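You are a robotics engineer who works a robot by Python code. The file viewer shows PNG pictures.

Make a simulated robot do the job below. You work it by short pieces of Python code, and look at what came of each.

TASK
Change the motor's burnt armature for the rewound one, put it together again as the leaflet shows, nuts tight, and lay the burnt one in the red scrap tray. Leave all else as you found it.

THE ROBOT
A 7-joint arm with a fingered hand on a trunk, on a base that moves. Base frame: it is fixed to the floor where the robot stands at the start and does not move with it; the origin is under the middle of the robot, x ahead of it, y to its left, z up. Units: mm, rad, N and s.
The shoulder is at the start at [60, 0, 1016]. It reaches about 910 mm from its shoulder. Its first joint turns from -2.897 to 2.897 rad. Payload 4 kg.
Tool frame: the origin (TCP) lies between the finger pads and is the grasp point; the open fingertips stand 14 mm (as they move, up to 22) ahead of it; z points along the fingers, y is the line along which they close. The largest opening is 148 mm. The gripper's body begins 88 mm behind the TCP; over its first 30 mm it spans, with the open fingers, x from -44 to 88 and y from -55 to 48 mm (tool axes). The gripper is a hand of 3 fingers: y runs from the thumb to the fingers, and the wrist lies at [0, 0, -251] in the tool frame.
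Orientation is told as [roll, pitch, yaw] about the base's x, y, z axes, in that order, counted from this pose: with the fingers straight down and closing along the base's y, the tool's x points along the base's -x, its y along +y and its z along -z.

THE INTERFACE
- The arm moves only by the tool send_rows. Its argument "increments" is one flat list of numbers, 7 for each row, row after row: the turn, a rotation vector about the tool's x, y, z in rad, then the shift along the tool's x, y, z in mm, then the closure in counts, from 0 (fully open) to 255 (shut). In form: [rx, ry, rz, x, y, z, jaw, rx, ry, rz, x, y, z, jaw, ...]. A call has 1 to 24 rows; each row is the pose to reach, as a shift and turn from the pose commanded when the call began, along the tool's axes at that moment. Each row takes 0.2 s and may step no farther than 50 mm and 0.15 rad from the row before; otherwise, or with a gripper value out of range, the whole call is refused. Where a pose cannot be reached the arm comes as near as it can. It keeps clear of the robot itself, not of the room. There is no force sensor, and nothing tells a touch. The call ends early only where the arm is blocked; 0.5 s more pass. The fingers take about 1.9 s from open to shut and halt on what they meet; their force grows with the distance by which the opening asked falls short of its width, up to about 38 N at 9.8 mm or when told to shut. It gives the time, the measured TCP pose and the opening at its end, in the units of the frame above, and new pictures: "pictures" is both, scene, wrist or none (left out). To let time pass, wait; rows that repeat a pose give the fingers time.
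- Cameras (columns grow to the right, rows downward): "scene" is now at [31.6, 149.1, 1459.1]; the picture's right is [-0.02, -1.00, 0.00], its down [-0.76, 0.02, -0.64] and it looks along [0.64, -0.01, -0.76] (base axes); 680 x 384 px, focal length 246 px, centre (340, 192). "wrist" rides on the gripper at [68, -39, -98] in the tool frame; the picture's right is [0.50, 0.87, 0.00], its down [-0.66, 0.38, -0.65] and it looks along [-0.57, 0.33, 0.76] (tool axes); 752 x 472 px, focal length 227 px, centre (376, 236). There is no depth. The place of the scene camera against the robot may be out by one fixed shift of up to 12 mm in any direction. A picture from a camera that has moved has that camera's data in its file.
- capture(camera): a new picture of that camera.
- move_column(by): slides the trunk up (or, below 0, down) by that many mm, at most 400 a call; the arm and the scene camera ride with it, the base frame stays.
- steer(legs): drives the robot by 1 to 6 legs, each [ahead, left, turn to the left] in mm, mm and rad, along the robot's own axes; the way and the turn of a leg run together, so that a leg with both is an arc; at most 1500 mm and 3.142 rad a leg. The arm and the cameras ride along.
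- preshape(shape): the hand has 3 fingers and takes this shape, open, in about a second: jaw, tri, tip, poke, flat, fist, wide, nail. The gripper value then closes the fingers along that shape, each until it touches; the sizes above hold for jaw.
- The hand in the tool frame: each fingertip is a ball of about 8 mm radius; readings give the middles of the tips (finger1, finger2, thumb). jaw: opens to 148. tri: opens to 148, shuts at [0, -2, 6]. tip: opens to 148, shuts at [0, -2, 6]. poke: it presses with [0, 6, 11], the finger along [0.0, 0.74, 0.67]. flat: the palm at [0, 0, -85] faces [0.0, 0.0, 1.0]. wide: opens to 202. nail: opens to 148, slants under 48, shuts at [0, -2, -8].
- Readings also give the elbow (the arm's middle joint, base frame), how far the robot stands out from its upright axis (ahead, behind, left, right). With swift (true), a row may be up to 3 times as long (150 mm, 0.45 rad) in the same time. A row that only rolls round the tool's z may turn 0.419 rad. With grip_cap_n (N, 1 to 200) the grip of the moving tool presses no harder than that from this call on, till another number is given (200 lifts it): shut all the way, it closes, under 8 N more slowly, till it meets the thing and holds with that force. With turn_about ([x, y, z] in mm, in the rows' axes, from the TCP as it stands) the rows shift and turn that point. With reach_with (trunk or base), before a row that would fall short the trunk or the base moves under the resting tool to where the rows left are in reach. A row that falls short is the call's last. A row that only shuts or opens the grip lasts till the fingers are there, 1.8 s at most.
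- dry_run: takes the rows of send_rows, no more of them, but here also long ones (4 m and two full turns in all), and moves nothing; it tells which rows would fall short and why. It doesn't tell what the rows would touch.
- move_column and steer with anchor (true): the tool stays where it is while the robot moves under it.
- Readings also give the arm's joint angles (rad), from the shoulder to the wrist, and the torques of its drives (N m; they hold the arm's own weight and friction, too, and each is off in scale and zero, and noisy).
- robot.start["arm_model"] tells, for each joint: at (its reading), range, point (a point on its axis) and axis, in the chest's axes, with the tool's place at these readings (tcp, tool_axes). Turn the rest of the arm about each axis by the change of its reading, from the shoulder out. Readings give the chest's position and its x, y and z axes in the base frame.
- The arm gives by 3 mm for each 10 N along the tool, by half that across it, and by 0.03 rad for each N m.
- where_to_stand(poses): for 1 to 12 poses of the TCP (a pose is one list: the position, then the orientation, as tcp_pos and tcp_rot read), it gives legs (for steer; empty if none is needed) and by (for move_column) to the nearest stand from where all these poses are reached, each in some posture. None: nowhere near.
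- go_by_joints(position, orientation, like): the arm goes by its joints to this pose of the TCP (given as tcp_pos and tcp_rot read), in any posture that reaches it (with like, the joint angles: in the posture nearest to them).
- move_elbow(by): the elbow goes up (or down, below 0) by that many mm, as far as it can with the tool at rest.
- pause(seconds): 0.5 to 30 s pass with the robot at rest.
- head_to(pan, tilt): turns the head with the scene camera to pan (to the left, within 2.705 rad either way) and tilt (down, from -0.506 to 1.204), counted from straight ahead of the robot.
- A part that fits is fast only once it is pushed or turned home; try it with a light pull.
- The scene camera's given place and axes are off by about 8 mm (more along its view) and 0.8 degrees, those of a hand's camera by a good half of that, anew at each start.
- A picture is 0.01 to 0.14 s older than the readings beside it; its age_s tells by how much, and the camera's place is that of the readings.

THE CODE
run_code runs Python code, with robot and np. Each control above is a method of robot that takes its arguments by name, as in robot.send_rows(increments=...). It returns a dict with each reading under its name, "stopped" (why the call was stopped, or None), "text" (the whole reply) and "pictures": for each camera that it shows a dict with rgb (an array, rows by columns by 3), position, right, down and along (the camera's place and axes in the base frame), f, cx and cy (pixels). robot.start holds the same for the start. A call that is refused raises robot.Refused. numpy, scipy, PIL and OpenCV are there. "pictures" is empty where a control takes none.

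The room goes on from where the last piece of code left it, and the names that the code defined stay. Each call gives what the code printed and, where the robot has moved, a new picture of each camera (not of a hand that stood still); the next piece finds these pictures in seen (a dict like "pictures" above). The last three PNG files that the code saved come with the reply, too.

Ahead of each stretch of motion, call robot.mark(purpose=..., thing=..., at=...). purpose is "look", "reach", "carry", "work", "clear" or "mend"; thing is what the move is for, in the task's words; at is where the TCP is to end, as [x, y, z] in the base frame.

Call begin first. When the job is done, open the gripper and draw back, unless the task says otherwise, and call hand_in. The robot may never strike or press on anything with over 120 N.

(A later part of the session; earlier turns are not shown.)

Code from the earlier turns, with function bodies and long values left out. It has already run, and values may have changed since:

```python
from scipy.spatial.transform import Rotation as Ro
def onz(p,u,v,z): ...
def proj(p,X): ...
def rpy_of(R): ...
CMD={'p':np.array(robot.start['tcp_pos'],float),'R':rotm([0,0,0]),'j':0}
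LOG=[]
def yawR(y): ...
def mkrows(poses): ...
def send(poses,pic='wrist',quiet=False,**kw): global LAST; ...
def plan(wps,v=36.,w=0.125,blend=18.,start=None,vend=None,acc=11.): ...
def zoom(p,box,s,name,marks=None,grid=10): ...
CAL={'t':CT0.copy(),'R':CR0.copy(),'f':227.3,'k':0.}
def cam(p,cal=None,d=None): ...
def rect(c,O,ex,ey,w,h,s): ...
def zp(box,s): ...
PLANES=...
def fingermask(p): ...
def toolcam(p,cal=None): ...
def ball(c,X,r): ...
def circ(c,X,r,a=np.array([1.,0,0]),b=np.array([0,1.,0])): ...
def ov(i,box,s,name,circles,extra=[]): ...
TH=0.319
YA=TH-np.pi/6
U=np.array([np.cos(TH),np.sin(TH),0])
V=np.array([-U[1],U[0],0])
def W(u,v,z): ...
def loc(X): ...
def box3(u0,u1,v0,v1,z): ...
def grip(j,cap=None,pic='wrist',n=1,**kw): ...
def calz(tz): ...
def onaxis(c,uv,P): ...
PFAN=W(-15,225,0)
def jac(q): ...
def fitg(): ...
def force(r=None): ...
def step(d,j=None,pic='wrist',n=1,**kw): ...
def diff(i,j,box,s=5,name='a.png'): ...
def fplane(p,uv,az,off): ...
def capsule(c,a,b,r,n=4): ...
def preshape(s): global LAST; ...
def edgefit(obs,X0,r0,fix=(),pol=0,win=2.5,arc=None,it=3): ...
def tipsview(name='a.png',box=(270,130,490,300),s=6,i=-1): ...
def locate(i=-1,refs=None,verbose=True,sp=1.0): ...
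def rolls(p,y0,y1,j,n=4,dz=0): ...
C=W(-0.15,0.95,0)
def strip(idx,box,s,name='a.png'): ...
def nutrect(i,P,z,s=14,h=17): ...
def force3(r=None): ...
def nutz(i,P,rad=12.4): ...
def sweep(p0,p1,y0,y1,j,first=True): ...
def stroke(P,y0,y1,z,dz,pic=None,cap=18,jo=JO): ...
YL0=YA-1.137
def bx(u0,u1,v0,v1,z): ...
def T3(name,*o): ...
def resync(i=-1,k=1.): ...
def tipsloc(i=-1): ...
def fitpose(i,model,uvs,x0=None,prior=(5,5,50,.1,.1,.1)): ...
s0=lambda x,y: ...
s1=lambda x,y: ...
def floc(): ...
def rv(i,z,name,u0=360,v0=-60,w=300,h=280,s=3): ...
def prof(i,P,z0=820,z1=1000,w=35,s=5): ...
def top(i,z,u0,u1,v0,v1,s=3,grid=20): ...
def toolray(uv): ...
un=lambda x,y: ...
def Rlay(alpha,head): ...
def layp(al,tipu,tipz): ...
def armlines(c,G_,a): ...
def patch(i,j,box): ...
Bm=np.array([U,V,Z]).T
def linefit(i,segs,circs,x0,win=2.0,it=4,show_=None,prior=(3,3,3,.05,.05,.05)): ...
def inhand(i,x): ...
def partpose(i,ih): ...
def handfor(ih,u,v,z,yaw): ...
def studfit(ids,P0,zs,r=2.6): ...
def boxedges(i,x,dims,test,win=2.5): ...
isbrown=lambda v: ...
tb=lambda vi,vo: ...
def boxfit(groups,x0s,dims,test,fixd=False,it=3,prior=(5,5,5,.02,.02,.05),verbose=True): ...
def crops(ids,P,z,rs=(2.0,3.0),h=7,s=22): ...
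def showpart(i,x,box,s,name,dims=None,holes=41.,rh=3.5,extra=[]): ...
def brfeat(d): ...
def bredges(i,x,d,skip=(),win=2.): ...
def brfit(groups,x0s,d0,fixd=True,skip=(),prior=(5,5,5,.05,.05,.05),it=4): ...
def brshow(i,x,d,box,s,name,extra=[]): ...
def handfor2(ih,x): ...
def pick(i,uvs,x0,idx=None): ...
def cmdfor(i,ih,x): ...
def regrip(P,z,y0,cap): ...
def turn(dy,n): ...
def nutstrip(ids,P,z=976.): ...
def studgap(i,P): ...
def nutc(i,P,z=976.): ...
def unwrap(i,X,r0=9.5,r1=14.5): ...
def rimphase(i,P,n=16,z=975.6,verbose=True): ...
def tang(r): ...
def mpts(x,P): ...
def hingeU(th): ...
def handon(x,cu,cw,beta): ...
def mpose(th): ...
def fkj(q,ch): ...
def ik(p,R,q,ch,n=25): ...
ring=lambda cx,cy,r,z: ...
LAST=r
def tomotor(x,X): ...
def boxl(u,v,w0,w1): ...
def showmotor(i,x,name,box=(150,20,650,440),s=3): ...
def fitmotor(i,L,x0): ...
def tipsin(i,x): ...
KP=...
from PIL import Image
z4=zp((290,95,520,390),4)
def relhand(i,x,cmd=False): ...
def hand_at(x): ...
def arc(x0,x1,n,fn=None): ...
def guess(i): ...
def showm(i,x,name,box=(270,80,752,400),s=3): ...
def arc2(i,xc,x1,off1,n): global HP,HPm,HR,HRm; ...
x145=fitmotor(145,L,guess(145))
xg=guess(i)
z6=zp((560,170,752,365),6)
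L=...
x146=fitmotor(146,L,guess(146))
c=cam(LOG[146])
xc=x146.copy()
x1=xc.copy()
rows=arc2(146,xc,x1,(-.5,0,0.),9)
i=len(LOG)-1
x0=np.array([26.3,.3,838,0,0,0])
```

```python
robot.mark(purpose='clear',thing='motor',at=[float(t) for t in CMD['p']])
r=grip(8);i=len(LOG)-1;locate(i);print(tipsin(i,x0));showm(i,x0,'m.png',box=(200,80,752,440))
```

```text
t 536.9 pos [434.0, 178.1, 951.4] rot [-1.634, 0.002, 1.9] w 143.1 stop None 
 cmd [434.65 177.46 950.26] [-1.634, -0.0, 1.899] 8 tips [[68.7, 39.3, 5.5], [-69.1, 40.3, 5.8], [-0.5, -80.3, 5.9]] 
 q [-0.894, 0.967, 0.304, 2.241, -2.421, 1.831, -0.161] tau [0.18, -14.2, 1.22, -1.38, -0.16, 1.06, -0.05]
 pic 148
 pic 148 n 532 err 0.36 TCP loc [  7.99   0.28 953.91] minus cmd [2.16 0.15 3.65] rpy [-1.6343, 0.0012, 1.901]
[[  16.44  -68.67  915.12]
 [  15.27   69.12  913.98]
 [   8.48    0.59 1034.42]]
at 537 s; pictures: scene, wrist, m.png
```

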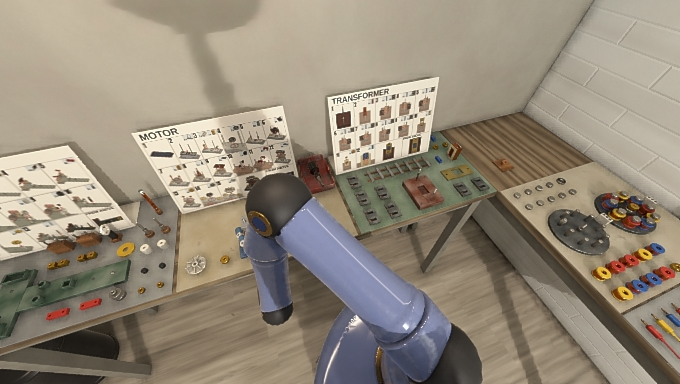

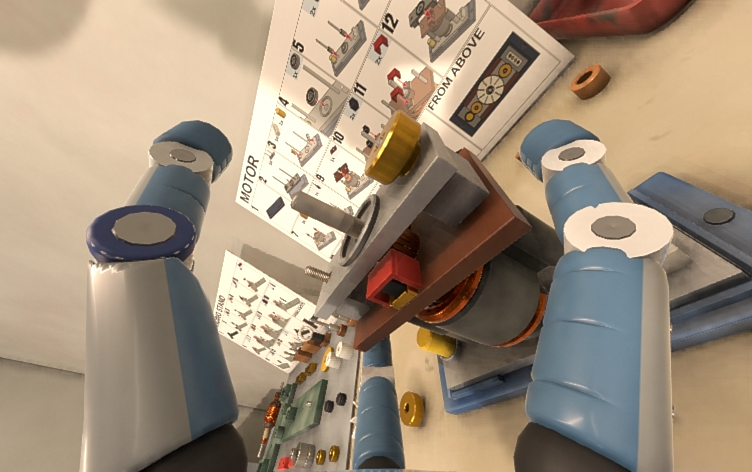

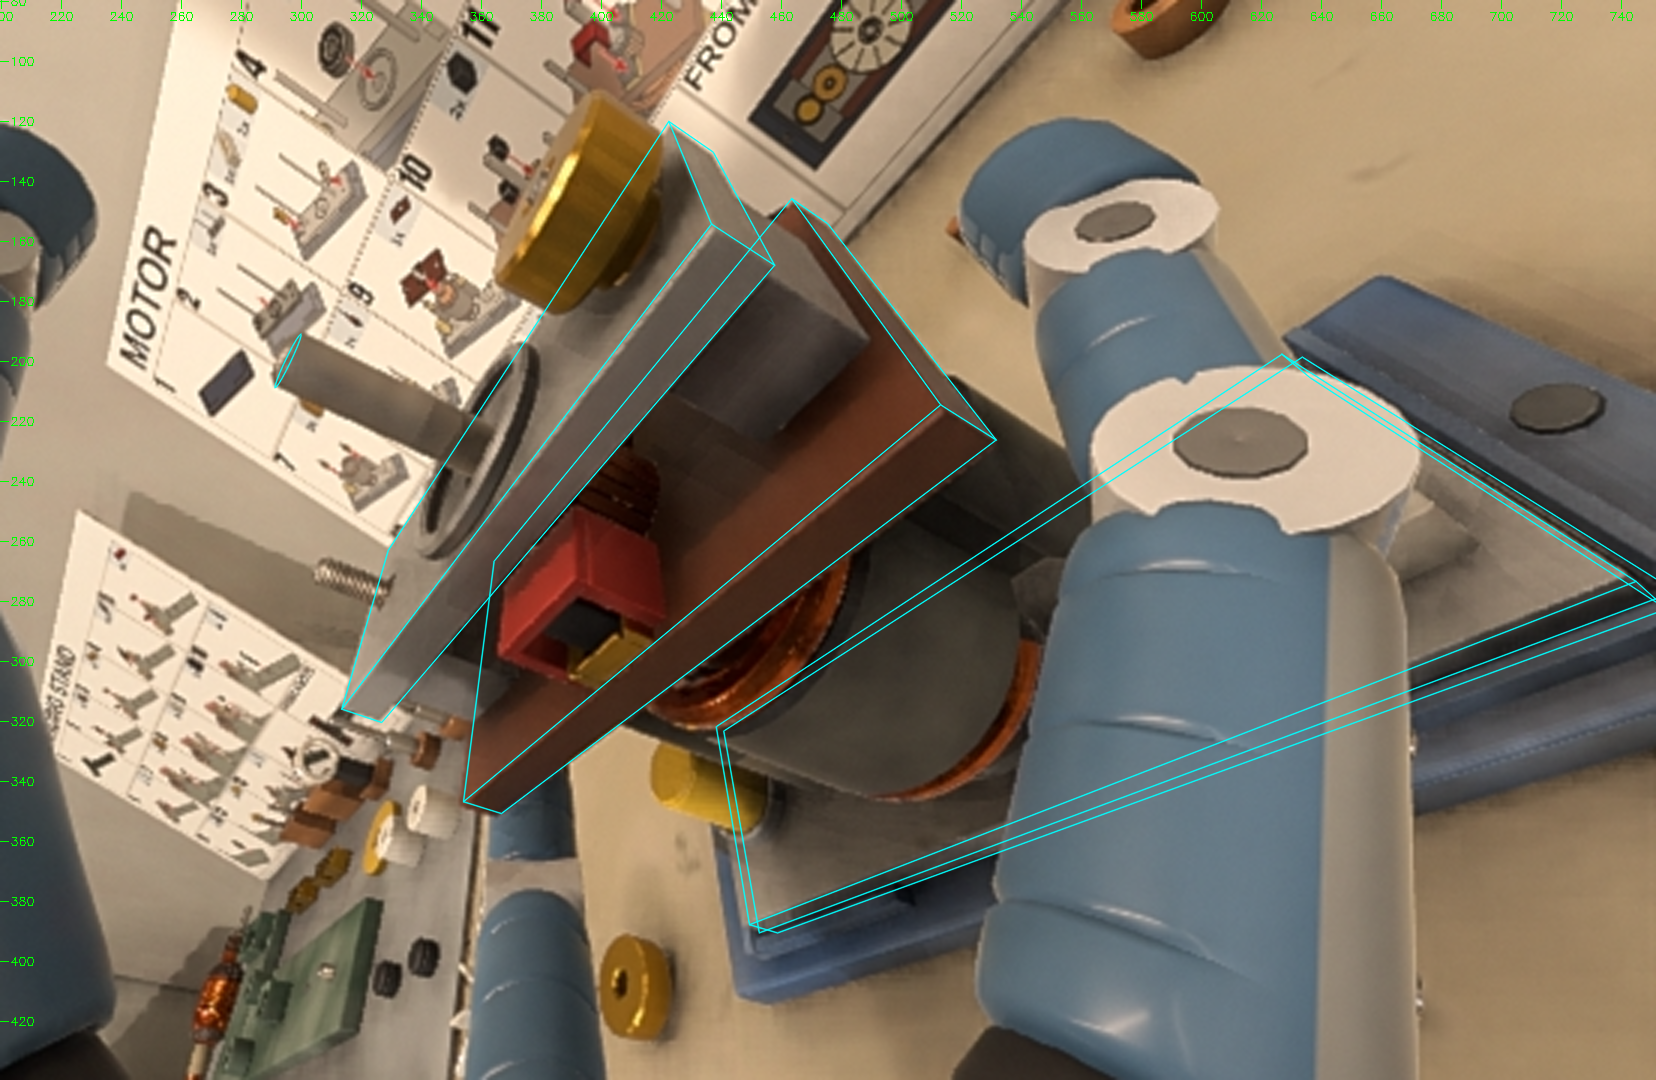

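```python
def toolray(u,v,x=11):
    d=CAL['R']@np.array([(u-375.5)/CAL['f'],(v-235.5)/CAL['f'],1]);t=(x-CAL['t'][0])/d[0];return (CAL['t']+t*d).round(1)
print('open',toolray(141,228),toolray(183,155,9));print('r50',toolray(150,228),toolray(258,186,9));print('r56',toolray(136,229),toolray(241,180,9))
P_=PLANES['leaf'];N=np.cross(P_['ex'],P_['ey'])
for v in(-40,0,40):
  print(v,[round(float((P_['O']-W(0,v,z))@N/(U@N)),1) for z in(827,835,845,885,930,1000)])
PB=W(183.3,2.5,0)
ov(144,(290,100,365,175),10,'a.png',[(PB+[0,0,836],14.7),(PB+[0,0,836],4.5),(PB+[0,0,826.3],14.7)])
q=np.array(LAST['joint angles']);ch=np.array(LAST['chest position'])
Y2=TH+np.pi/2
for nm,p,y in [('hook',W(133,2.5,848),Y2),('grip',W(140,2.5,841),Y2),('shaft',W(0,0,1015),Y2),('nut',W(-25,139,841),YA+.09),('stud',W(0,41,980),YA+.09),('stud2',W(0,41,980),YL0),('fan',PFAN+[0,0,846],YA)]:
    q=np.array([-0.387,1.29,0.965,0.859,-0.916,1.375,-2.398+(1.9-y)]);q,e,pt=ik(np.array(p,float),yawR(y),q,ch,40);print(nm,q.round(2),round(e,2))
```

```text
open [ 11.  -67.6 -52.5] [  9.  -77.9 -19.2]
r50 [ 11.  -66.4 -51.7] [  9.  -54.7 -18.6]
r56 [ 11.  -68.1 -53.1] [  9.  -60.2 -19.3]
-40 [202.3, 203.7, 205.4, 212.3, 220.0, 232.0]
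0 [203.1, 204.5, 206.2, 213.1, 220.8, 232.8]
40 [203.9, 205.3, 207.0, 213.9, 221.6, 233.6]
hook [-0.4   1.31  0.96  0.83 -0.95  1.33 -2.4 ] 0.0
grip [-0.42  1.34  0.95  0.76 -0.95  1.34 -2.43] 0.0
shaft [-0.14  0.82  1.16  1.45 -0.76  1.36 -2.12] 0.0
nut [-0.58  1.14  0.9   1.27 -0.9   1.14  0.1 ] 0.0
stud [-0.3   0.86  1.03  1.4  -0.75  1.3  -0.09] 0.0
stud2 [-0.3   0.86  1.03  1.4  -0.74  1.29  1.14] 0.0
fan [-0.87  1.32  0.87  0.74 -0.86  1.33  0.06] 0.0
at 537 s; pictures: a.png
```

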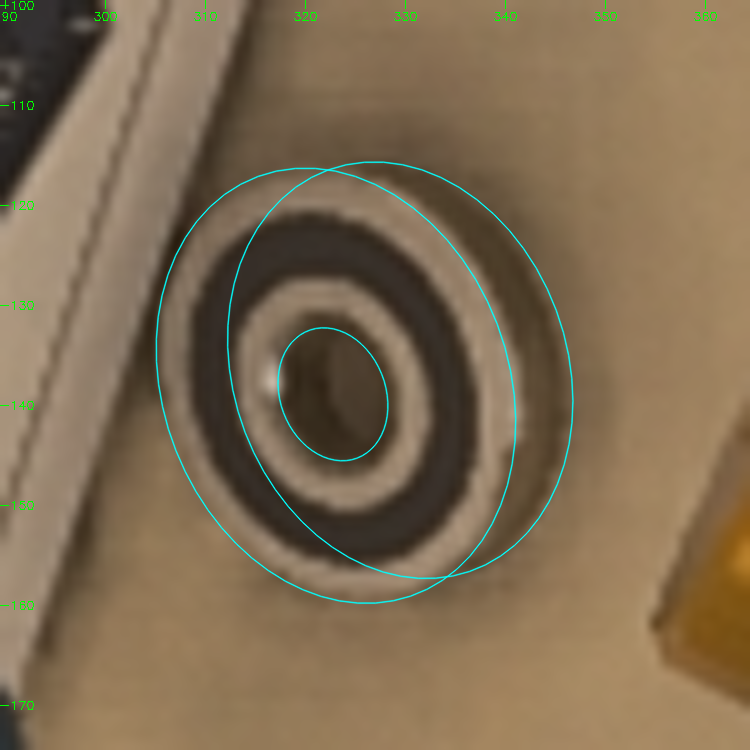

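```python
def rho(j): return np.interp(j,[0,8,24,70,90,120,150,180,206,255],[82,80,75.5,61.5,54,44.5,35.5,25.5,17,8])
def handpts(j):
    r_=rho(j);S=[]
    for a in np.radians([-90,30,150]):
        e=np.array([np.cos(a),np.sin(a),0]);kn=np.interp(r_,[8,30,50,82],[50,62,67,68]);dj=np.interp(r_,[8,50,82],[20,55,79])
        ch_=[(r_,6,8),(dj,-19,9.5),(kn,-52,13),(38,-95,14)]
        for k in range(3):
            for t in np.linspace(0,1,5):
                x=np.array(ch_[k])*(1-t)+np.array(ch_[k+1])*t;S.append(np.r_[e*x[0]+[0,0,x[1]],x[2]])
    for z in np.arange(-100,-260,-15.):
        for a in np.radians(np.arange(0,360,30)): S.append([38*np.cos(a),38*np.sin(a),z,12])
    S.append([68,-39,-108,24]);return np.array(S)
BOX={'foot':(-38,38,-100,100,826,847),'body':(-29,29,-51,51,847,928),'plate':(-29.6,29.6,-51.6,51.6,928.6,936.5),'caps':(-29,29,-8,8,936,952),'brk':(-20,20,-52,52,936,962.7),'shaft':(-4.5,4.5,-4.5,4.5,962,995.5),'nutR':(-12,14,-53.6,-27.6,962,977),'studL':(-3,3,38,44,962,976.5),'capac':(-9,9,54,72,847,880),'peg':(135,146,-65,-53,826,840)}
def clear(rows,skip=()):
    best={}
    for k,(p,R,j) in enumerate(rows):
        S=handpts(j);X=(p+S[:,:3]@R.T-C)@Bm;X[:,2]+=C[2]
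        for n,b in BOX.items():
            if n in skip: continue
            lo=np.array(b[0::2]);hi=np.array(b[1::2]);d=np.linalg.norm(np.maximum(np.maximum(lo-X,X-hi),0),axis=1)-S[:,3]
            if d.min()<best.get(n,(1e9,))[0]: best[n]=(round(d.min(),1),k)
        d=(np.interp(X[:,2],[826,1000,1100],[199,233,252])-X[:,0])*.98-S[:,3]
        if d.min()<best.get('leaf',(1e9,))[0]: best['leaf']=(round(d.min(),1),k)
    return {n:(float(v[0]),v[1]) for n,v in best.items()}
def Rv(a,y=Y2): return Ro.from_rotvec(-a*V).as_matrix()@yawR(y)
print(C,np.round(rpy_of(Rv(1.63)),3))
wps=[(W(-58,0,951),CMD['R'],8,16),(W(-62,0,1005),Rv(1.2),20),(W(-5,0,1050),Rv(.6),50),(W(112,2,1035),Rv(0),70),(W(121,2.5,872),Rv(0),70,28)]
rows=plan(wps,v=32,w=.11,blend=22);print(len(rows),clear(rows))
q=np.array(LAST['joint angles'])
for k,(p,R,j) in enumerate(rows):
    q,e,pt=ik(p,R,q,ch,12)
    if k%3==0 or e>1: print(k,loc(p).round(0),q.round(2),round(e,1))
print(robot.dry_run(increments=mkrows(rows[1::2]))['text'])
```

```text
[429.15 175.51   0.  ] [-1.63 -0.    1.89]
27 {'foot': (47.6, 26), 'body': (1.9, 0), 'plate': (9.6, 0), 'caps': (45.6, 26), 'brk': (18.3, 0), 'shaft': (25.4, 0), 'nutR': (35.7, 11), 'studL': (43.9, 15), 'capac': (21.7, 0), 'peg': (43.8, 26), 'leaf': (15.8, 26)}
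0 [ -2.   0. 950.] [-1.01  0.95  0.21  2.25 -2.35  1.79 -0.08] 0.0
3 [-47.   0. 952.] [-1.33  0.93  0.01  2.33 -2.13  1.7   0.1 ] 0.0
6 [-60.   0. 979.] [-1.42  0.63 -0.05  2.45 -2.08  1.35 -0.04] 0.0
9 [ -51.    0. 1014.] [-1.31  0.27 -0.05  2.4  -1.9   0.85 -0.5 ] 0.0
12 [ -20.    0. 1038.] [-1.15  0.18 -0.07  2.14 -1.16  0.53 -1.42] 0.0
15 [  28.    1. 1046.] [-0.82  0.34  0.1   1.73 -0.4   0.76 -2.3 ] 0.0
18 [  92.    2. 1038.] [-0.61  0.73  0.3   1.06 -0.26  1.29 -2.57] 0.0
21 [115.   2. 979.] [-0.57  0.97  0.42  0.83 -0.35  1.39 -2.58] 0.0
24 [120.   2. 897.] [-0.52  1.08  0.51  0.92 -0.47  1.24 -2.52] 0.0
every row is in reach
fingertips at the last pose, as now bent (base frame): [[527.0, 137.0, 873.0], [483.0, 268.0, 873.0], [619.0, 241.0, 873.0]]
at 537 s; pictures: scene, wrist
```

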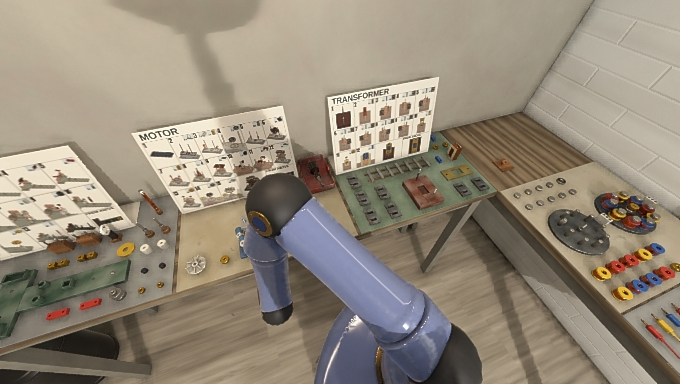

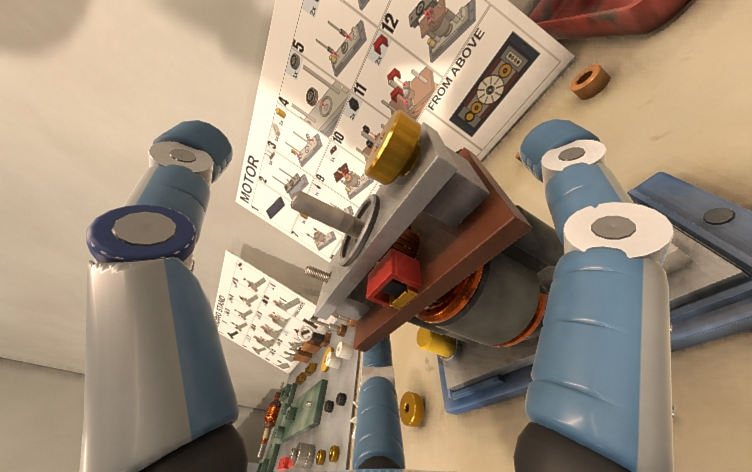

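```python
rows1=plan([(W(-58,0,951),CMD['R'],8,16),(W(-60,0,1005),Rv(1.2),20),(W(-5,0,1048),Rv(.6),50),(W(60,1,1048),Rv(.15),70)],v=30,w=.11,blend=22)
print(len(rows1),clear(rows1))
robot.mark(purpose='clear',thing='motor',at=[float(t) for t in rows1[-1][0]])
r=send(rows1);locate()
rows=plan([(W(116,2,1020),Rv(0),70),(W(121,2.5,868),Rv(0),70,28)],blend=25);print(len(rows),clear(rows))
print(robot.dry_run(increments=mkrows(rows))['text'])
```

```text
20 {'foot': (53.5, 0), 'body': (1.9, 0), 'plate': (9.6, 0), 'caps': (45.5, 0), 'brk': (18.3, 0), 'shaft': (25.3, 0), 'nutR': (34.5, 11), 'studL': (44.0, 12), 'capac': (21.6, 0), 'peg': (137.6, 0), 'leaf': (110.6, 19)}
t 541.3 pos [484.3, 195.3, 1048.6] rot [-0.149, 0.003, 1.894] w 107.3 stop None 
 cmd [ 485.81  195.27 1048.  ] [-0.15, 0.0, 1.89] 70.0 tips [[53.6, 31.7, 6.4], [-52.9, 31.2, 6.7], [0.7, -62.0, 6.5]] 
 q [-0.511, 0.611, 0.473, 1.276, -0.37, 1.204, -2.454] tau [-0.24, -15.29, 1.55, -6.4, -0.23, -0.19, 0.03]
 pic 149
 pic 149 n 351 err 0.76 TCP loc [  59.37    0.68 1047.78] minus cmd [-0.63 -0.32 -0.22] rpy [-0.1483, -0.0004, 1.8926]
10 {'foot': (46.4, 9), 'body': (45.3, 8), 'plate': (44.6, 7), 'caps': (44.3, 9), 'brk': (51.2, 9), 'shaft': (61.7, 0), 'nutR': (54.1, 0), 'studL': (60.1, 0), 'capac': (70.8, 9), 'peg': (41.9, 9), 'leaf': (15.1, 9)}
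every row is in reach
fingertips at the last pose, as now bent (base frame): [[531.0, 155.0, 862.0], [497.0, 256.0, 862.0], [602.0, 235.0, 862.0]]
at 541 s; pictures: scene, wrist
```

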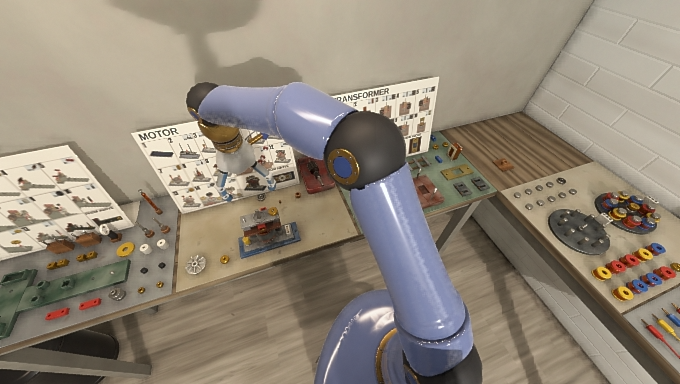

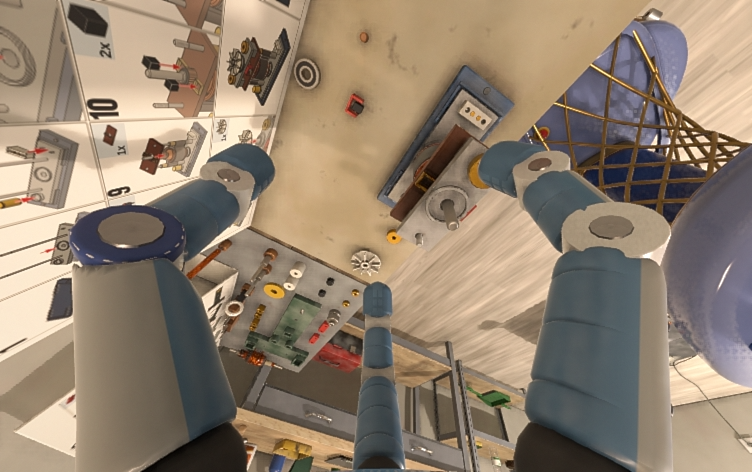

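```python
zoom(LOG[149],(330,80,380,130),18,'a.png',None,grid=10)
zoom(LOG[149],(375,110,505,255),8,'b.png',None,grid=10)
c=cam(LOG[149]);print(loc(onz(c,355,105,833)))
Image.fromarray(seen['scene']['rgb'][170:270,220:320]).resize((1000,1000),Image.BICUBIC).save('sc.png')
```

```text
[119.98   1.31 833.  ]
at 541 s; pictures: a.png, b.png, sc.png
```

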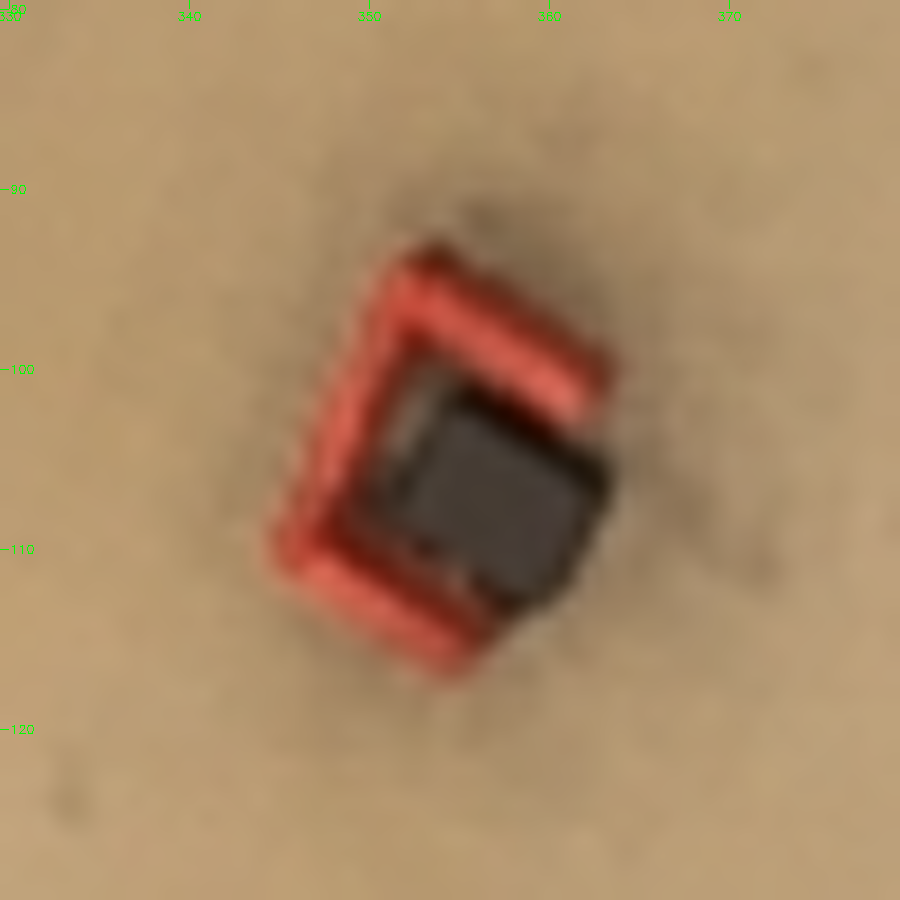

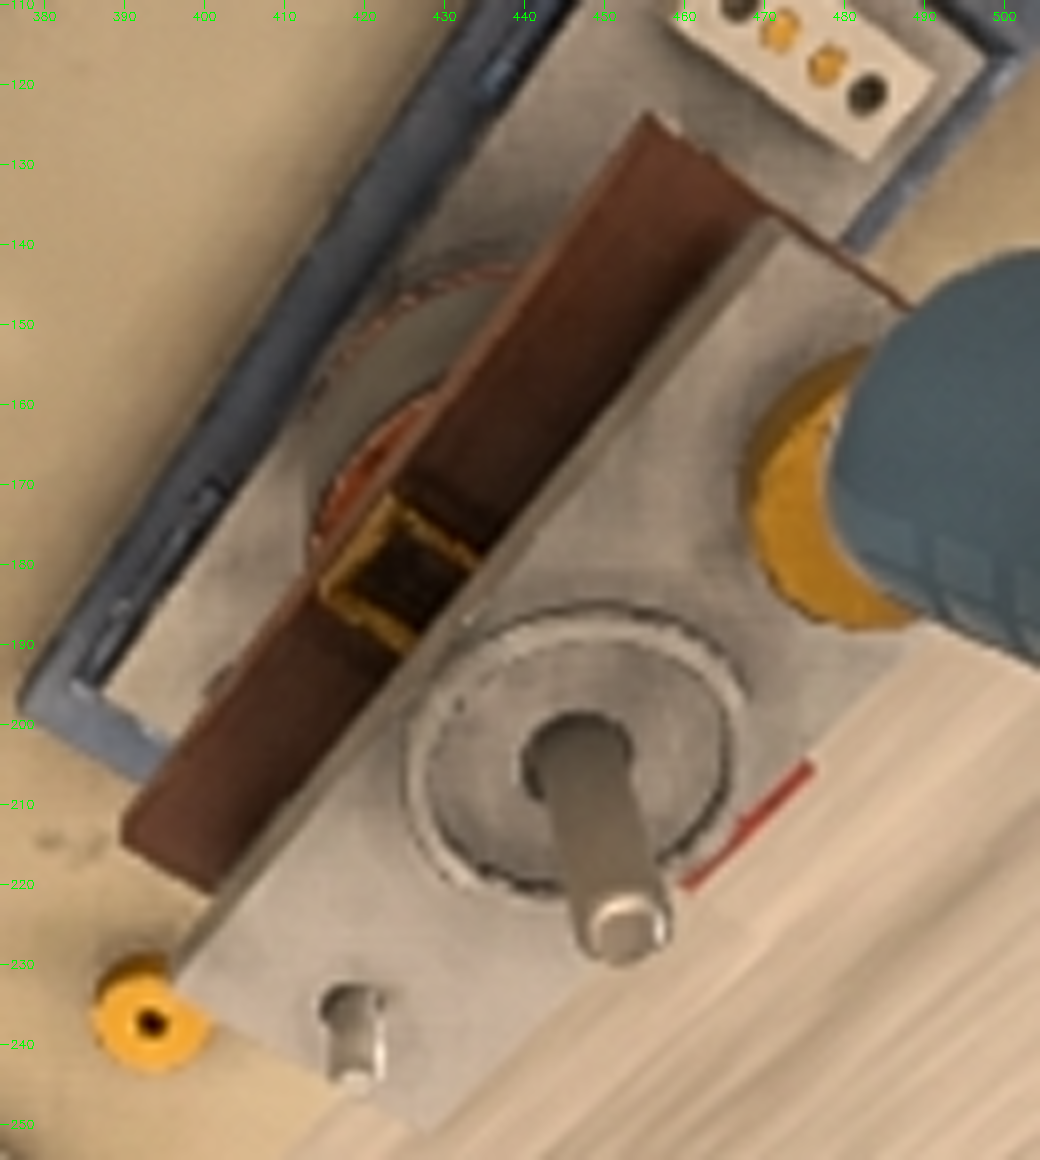

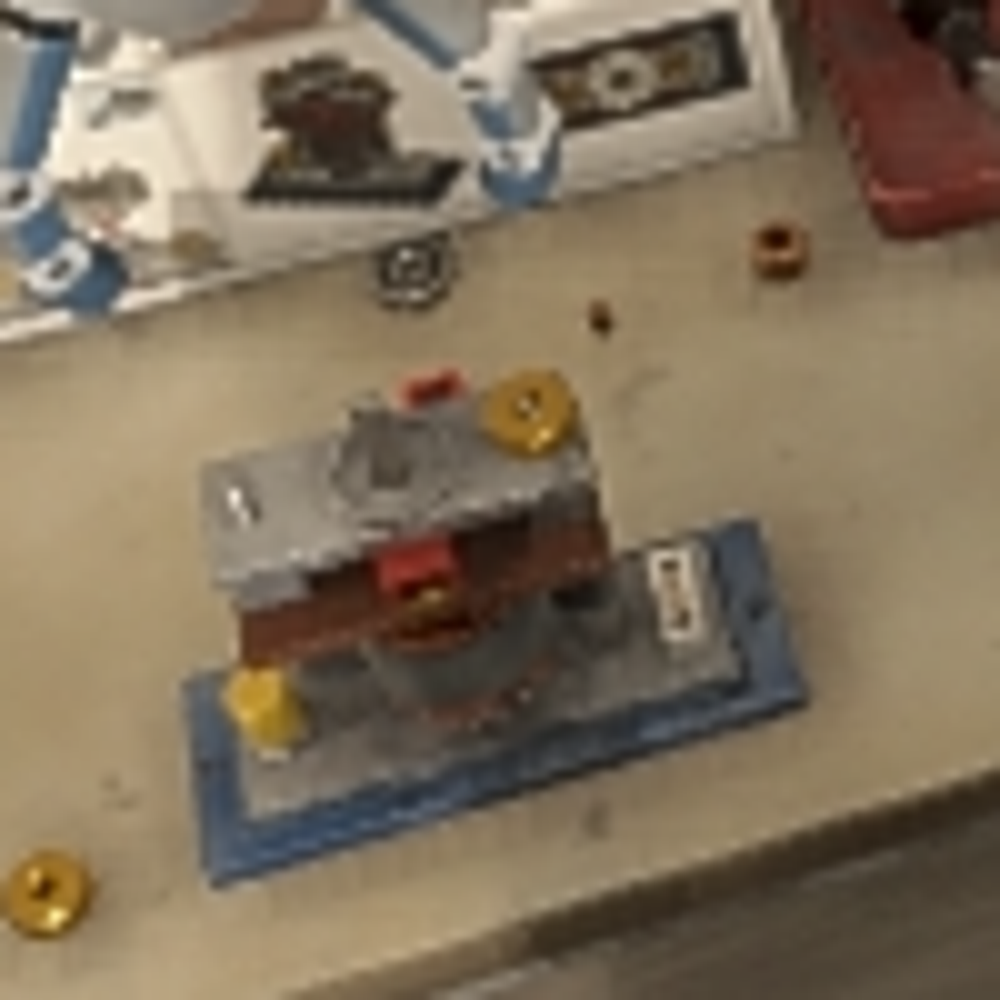

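```python
print({k:v for k,v in PLANES['leaf'].items()})
for i,p in enumerate(LOG):
    if p.get('cam')=='wrist': print(i,loc(p['tp']).round(0).tolist(),np.round(p['tr'],2).tolist(),'T' in p,end=' | ')
```

```text
{'O': array([ 594.43,  509.27, 1136.54]), 'ex': array([ 0.29, -0.96,  0.  ]), 'ey': array([-0.16, -0.05, -0.99]), 'w': 420, 'h': 320, 's': 1.5}
0 [-185.0, -248.0, 1036.0] [0.0, 0.0, 0.0] True | 1 [-64.0, -54.0, 1069.0] [-0.0, 0.0, 0.0] True | 2 [-5.0, -6.0, 1040.0] [0.0, -0.0, -0.55] True | 3 [1.0, 0.0, 1008.0] [-0.0, 0.0, -0.2] True | 4 [1.0, -1.0, 992.0] [0.0, 0.0, -0.2] True | 5 [1.0, -1.0, 1000.0] [-0.0, 0.0, -0.2] False | 6 [1.0, 83.0, 1022.0] [-0.0, 0.0, -0.2] True | 7 [-13.0, 223.0, 847.0] [-0.0, 0.0, -0.2] False | 8 [-14.0, 225.0, 847.0] [-0.0, 0.0, -0.2] False | 9 [-14.0, 224.0, 886.0] [0.0, 0.0, -0.2] False | 10 [1.0, 0.0, 991.0] [-0.0, 0.0, -0.2] False | 11 [2.0, -2.0, 976.0] [-0.0, 0.0, -0.2] True | 12 [2.0, -1.0, 978.0] [0.0, 0.0, -0.2] True | 13 [2.0, -2.0, 974.0] [0.0, 0.0, -0.2] False | 14 [2.0, -1.0, 996.0] [-0.0, 0.0, -0.2] False | 15 [-3.0, -1.0, 964.0] [-0.0, 0.0, -0.2] False | 16 [-1.0, 0.0, 961.0] [-0.0, 0.0, -0.2] False | 17 [-2.0, -0.0, 960.0] [-0.0, 0.0, -0.2] False | 18 [-2.0, -1.0, 961.0] [0.0, 0.0, -0.2] False | 19 [-1.0, -3.0, 976.0] [-0.0, 0.0, -0.2] False | 20 [2.0, -42.0, 998.0] [-0.0, 0.0, -0.2] True | 21 [-1.0, -42.0, 974.0] [0.0, 0.0, -0.18] True | 22 [-1.0, -42.0, 973.0] [0.0, 0.0, -0.18] True | 23 [0.0, -42.0, 976.0] [-0.0, 0.0, 0.88] True | 24 [-0.0, -41.0, 978.0] [-0.0, 0.0, 0.93] True | 25 [-0.0, -41.0, 980.0] [0.0, 0.0, 0.92] True | 26 [0.0, -40.0, 984.0] [0.0, 0.0, 0.92] True | 27 [1.0, -41.0, 976.0] [-0.0, -0.0, 0.92] True | 28 [2.0, -41.0, 976.0] [-0.0, 0.0, 0.93] True | 29 [2.0, -42.0, 976.0] [-0.0, 0.0, 0.92] True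 | 30 [1.0, -42.0, 975.0] [0.0, 0.0, 0.94] True | 31 [1.0, -42.0, 976.0] [0.0, 0.0, 0.94] True | 32 [1.0, -42.0, 976.0] [-0.0, 0.0, 0.93] True | 33 [-0.0, -42.0, 976.0] [-0.0, 0.0, 0.94] True | 34 [-0.0, -41.0, 976.0] [0.0, 0.0, 0.94] True | 35 [0.0, -40.0, 977.0] [0.0, 0.0, 0.94] True | 36 [0.0, -41.0, 976.0] [0.0, 0.0, 0.93] True | 37 [0.0, -41.0, 976.0] [0.01, -0.0, 0.94] True | 38 [-0.0, -42.0, 977.0] [0.0, -0.0, 0.94] True | 39 [-0.0, -42.0, 977.0] [-0.0, 0.0, 0.94] True | 40 [-0.0, -42.0, 977.0] [0.01, 0.0, 0.93] True | 41 [0.0, -42.0, 978.0] [0.0, 0.0, 0.94] True | 42 [1.0, -41.0, 978.0] [0.0, 0.0, 0.94] True | 43 [1.0, -41.0, 978.0] [0.0, 0.0, 0.94] True | 44 [1.0, -41.0, 978.0] [0.0, 0.0, 0.93] True | 45 [0.0, -41.0, 981.0] [0.0, 0.0, 0.94] True | 46 [0.0, -41.0, 1000.0] [0.0, 0.0, 0.94] True | 47 [-25.0, -145.0, 843.0] [0.0, 0.0, 0.94] True | 48 [-25.0, -145.0, 872.0] [0.0, 0.0, 0.93] True | 49 [1.0, 41.0, 995.0] [-0.0, 0.0, -1.34] True | 50 [0.0, 41.0, 976.0] [-0.0, 0.0, -0.12] True | 51 [-0.0, 41.0, 976.0] [-0.0, 0.0, -0.12] True | 52 [-2.0, 40.0, 977.0] [0.0, -0.0, -0.11] True | 53 [-2.0, 40.0, 978.0] [-0.0, 0.0, -0.11] True | 54 [-0.0, 40.0, 979.0] [-0.0, -0.0, -0.11] True | 55 [1.0, 39.0, 980.0] [0.0, 0.0, -0.12] True | 56 [1.0, 39.0, 980.0] [0.0, 0.0, -0.11] True | 57 [1.0, 40.0, 980.0] [0.0, -0.0, -0.11] True | 58 [0.0, 40.0, 980.0] [0.0, -0.0, -0.11] True | 59 [0.0, 40.0, 983.0] [0.0, -0.0, -0.11] True | 60 [-25.0, 139.0, 840.0] [0.0, -0.0, -0.12] True | 61 [-26.0, 141.0, 838.0] [0.0, -0.0, -0.12] True | 62 [-26.0, 141.0, 839.0] [0.0, -0.0, -0.12] True | 63 [-25.0, 141.0, 870.0] [0.0, -0.0, -0.12] True | 64 [-11.0, 16.0, 984.0] [-0.0, -0.0, -0.18] True | 65 [-10.0, 14.0, 964.0] [0.0, 0.0, -0.18] True | 66 [-10.0, 13.0, 972.0] [0.0, 0.0, -0.18] True | 67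 [-8.0, 14.0, 973.0] [0.0, 0.0, -0.18] True | 68 [10.0, 16.0, 982.0] [-0.01, -0.0, -1.24] True | 69 [10.0, 16.0, 964.0] [0.01, 0.0, -1.25] True | 70 [10.0, 16.0, 969.0] [0.01, 0.0, -1.24] True | 71 [1.0, 10.0, 982.0] [-0.0, -0.0, 0.32] True | 72 [1.0, 7.0, 962.0] [-0.0, 0.0, 0.33] True | 73 [2.0, 5.0, 970.0] [-0.0, -0.0, 0.33] True | 74 [1.0, 2.0, 982.0] [0.0, -0.0, 0.33] True | 75 [24.0, 50.0, 1036.0] [0.0, -0.0, 0.33] True | 76 [90.0, 185.0, 853.0] [0.0, -0.0, 0.33] True | 77 [90.0, 184.0, 852.0] [0.0, -0.0, 0.33] True | 78 [91.0, 185.0, 886.0] [0.0, -0.0, 0.33] True | 79 [-1.0, 6.0, 967.0] [0.0, 0.0, 0.32] True | 80 [-0.0, 7.0, 937.0] [0.0, 0.0, 0.32] True | 81 [1.0, 1.0, 948.0] [0.0, 0.0, 0.32] True | 82 [26.0, 55.0, 1030.0] [0.0, 0.0, 0.32] True | 83 [89.0, 186.0, 870.0] [0.0, 0.0, 0.33] True | 84 [89.0, 184.0, 870.0] [0.0, -0.0, 0.33] True | 85 [90.0, 185.0, 908.0] [0.01, -0.0, 0.33] True | 86 [-1.0, -0.0, 944.0] [0.0, -0.0, 0.84] True | 87 [1.0, 1.0, 955.0] [0.0, -0.0, 0.84] True | 88 [24.0, -46.0, 1095.0] [0.0, -0.0, 1.14] True | 89 [208.0, -218.0, 921.0] [-1.01, -0.01, 2.01] True | 90 [212.0, -218.0, 878.0] [-1.18, 0.0, 2.01] True | 91 [212.0, -218.0, 878.0] [-1.17, -0.0, 2.01] False | 92 [149.0, -128.0, 927.0] [-0.0, -0.0, 0.85] True | 93 [148.0, -128.0, 966.0] [-0.0, -0.0, 0.85] True | 94 [1.0, 1.0, 991.0] [0.0, -0.0, 0.85] True | 95 [0.0, -1.0, 955.0] [0.0, -0.0, 0.85] True | 96 [1.0, 1.0, 943.0] [0.0, -0.0, 0.85] True | 97 [0.0, 1.0, 941.0] [0.0, -0.0, 0.85] True | 98 [86.0, 171.0, 872.0] [-0.0, 0.0, 0.34] True | 99 [92.0, 172.0, 871.0] [0.0, 0.0, 0.34] True | 100 [91.0, 173.0, 903.0] [-0.0, 0.0, 0.34] True | 101 [3.0, -17.0, 986.0] [0.01, -0.0, 0.34] True | 102 [1.0, -20.0, 978.0] [0.01, -0.0, 0.34] True | 103 [2.0, -21.0, 937.0] [0.01, -0.0, 0.34] True | 104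 [93.0, 158.0, 850.0] [0.0, -0.0, 0.33] True | 105 [89.0, 158.0, 854.0] [0.0, -0.0, 0.32] True | 106 [89.0, 160.0, 888.0] [0.0, -0.0, 0.32] True | 107 [1.0, -32.0, 1005.0] [0.04, -0.0, 0.33] True | 108 [1.0, -33.0, 998.0] [0.06, -0.01, 0.33] True | 109 [2.0, -32.0, 984.0] [0.05, -0.0, 0.33] True | 110 [2.0, -32.0, 963.0] [0.05, -0.0, 0.33] True | 111 [-26.0, -149.0, 841.0] [0.0, -0.0, 0.93] True | 112 [1.0, -41.0, 995.0] [0.0, -0.0, 0.93] True | 113 [3.0, -39.0, 984.0] [0.0, -0.01, 0.94] True | 114 [3.0, -40.0, 980.0] [0.0, -0.01, 0.94] True | 115 [3.0, -40.0, 978.0] [0.0, -0.0, -0.29] True | 116 [0.0, -41.0, 976.0] [-0.0, 0.0, -0.3] True | 117 [2.0, -40.0, 979.0] [-0.0, -0.0, -0.3] True | 118 [2.0, -40.0, 978.0] [-0.0, 0.0, -0.3] False | 119 [3.0, -40.0, 976.0] [0.0, 0.0, -0.3] False | 120 [2.0, -41.0, 976.0] [0.0, 0.0, -0.3] False | 121 [2.0, -41.0, 977.0] [0.0, 0.0, -0.3] False | 122 [3.0, -40.0, 976.0] [0.0, 0.0, -0.3] True | 123 [2.0, -41.0, 976.0] [-0.0, 0.0, -0.3] True | 124 [0.0, -40.0, 978.0] [-0.0, 0.0, -0.3] True | 125 [2.0, -40.0, 979.0] [0.0, 0.0, -0.3] True | 126 [2.0, -42.0, 977.0] [0.01, -0.0, -0.3] True | 127 [3.0, -42.0, 976.0] [0.0, -0.0, -0.3] True | 128 [2.0, -42.0, 977.0] [0.0, -0.0, -0.3] True | 129 [2.0, -41.0, 975.0] [0.0, 0.0, -0.3] True | 130 [1.0, -42.0, 976.0] [0.0, 0.0, -0.29] True | 131 [1.0, -40.0, 976.0] [-0.0, -0.0, -0.3] True | 132 [2.0, -41.0, 976.0] [-0.0, -0.0, 0.93] True | 133 [3.0, -41.0, 975.0] [0.0, -0.0, 0.52] True | 134 [4.0, -42.0, 975.0] [0.0, 0.0, 0.16] True | 135 [2.0, -39.0, 977.0] [-0.0, 0.0, -0.29] True | 136 [121.0, -70.0, 965.0] [-0.0, -0.0, 1.37] True | 137 [121.0, -71.0, 963.0] [-0.0, -0.0, 1.37] True | 138 [105.0, 1.0, 870.0] [-0.12, 0.01, 1.9] True | 139 [107.0, 0.0, 875.0] [-0.14, 0.01, 1.9] True | 140 [104.0, 2.0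, 874.0] [-0.1, -0.01, 1.9] False | 141 [115.0, 2.0, 857.0] [0.05, 0.0, 1.9] False | 142 [116.0, 3.0, 855.0] [0.05, 0.01, 1.9] False | 143 [117.0, 3.0, 854.0] [0.05, 0.0, 1.91] False | 144 [114.0, -2.0, 894.0] [-0.38, -0.0, 1.89] True | 145 [79.0, -0.0, 938.0] [-0.93, -0.0, 1.89] True | 146 [27.0, 0.0, 953.0] [-1.46, -0.0, 1.9] True | 147 [8.0, -0.0, 950.0] [-1.64, 0.0, 1.9] True | 148 [5.0, 1.0, 951.0] [-1.63, 0.0, 1.9] True | 149 [59.0, 1.0, 1049.0] [-0.15, 0.0, 1.89] True |
at 541 s; pictures: none, as the robot has not moved
```

```python
P_=PLANES['leaf'];ims=[]
for i in(145,149,146):
    I,uv=rect(cam(LOG[i]),P_['O']+P_['ex']*60+P_['ey']*100,P_['ex'],P_['ey'],360,220,4.5);Image.fromarray(I).save(f'l{i}.png')
```

```text
at 541 s; pictures: l145.png, l149.png, l146.png
```

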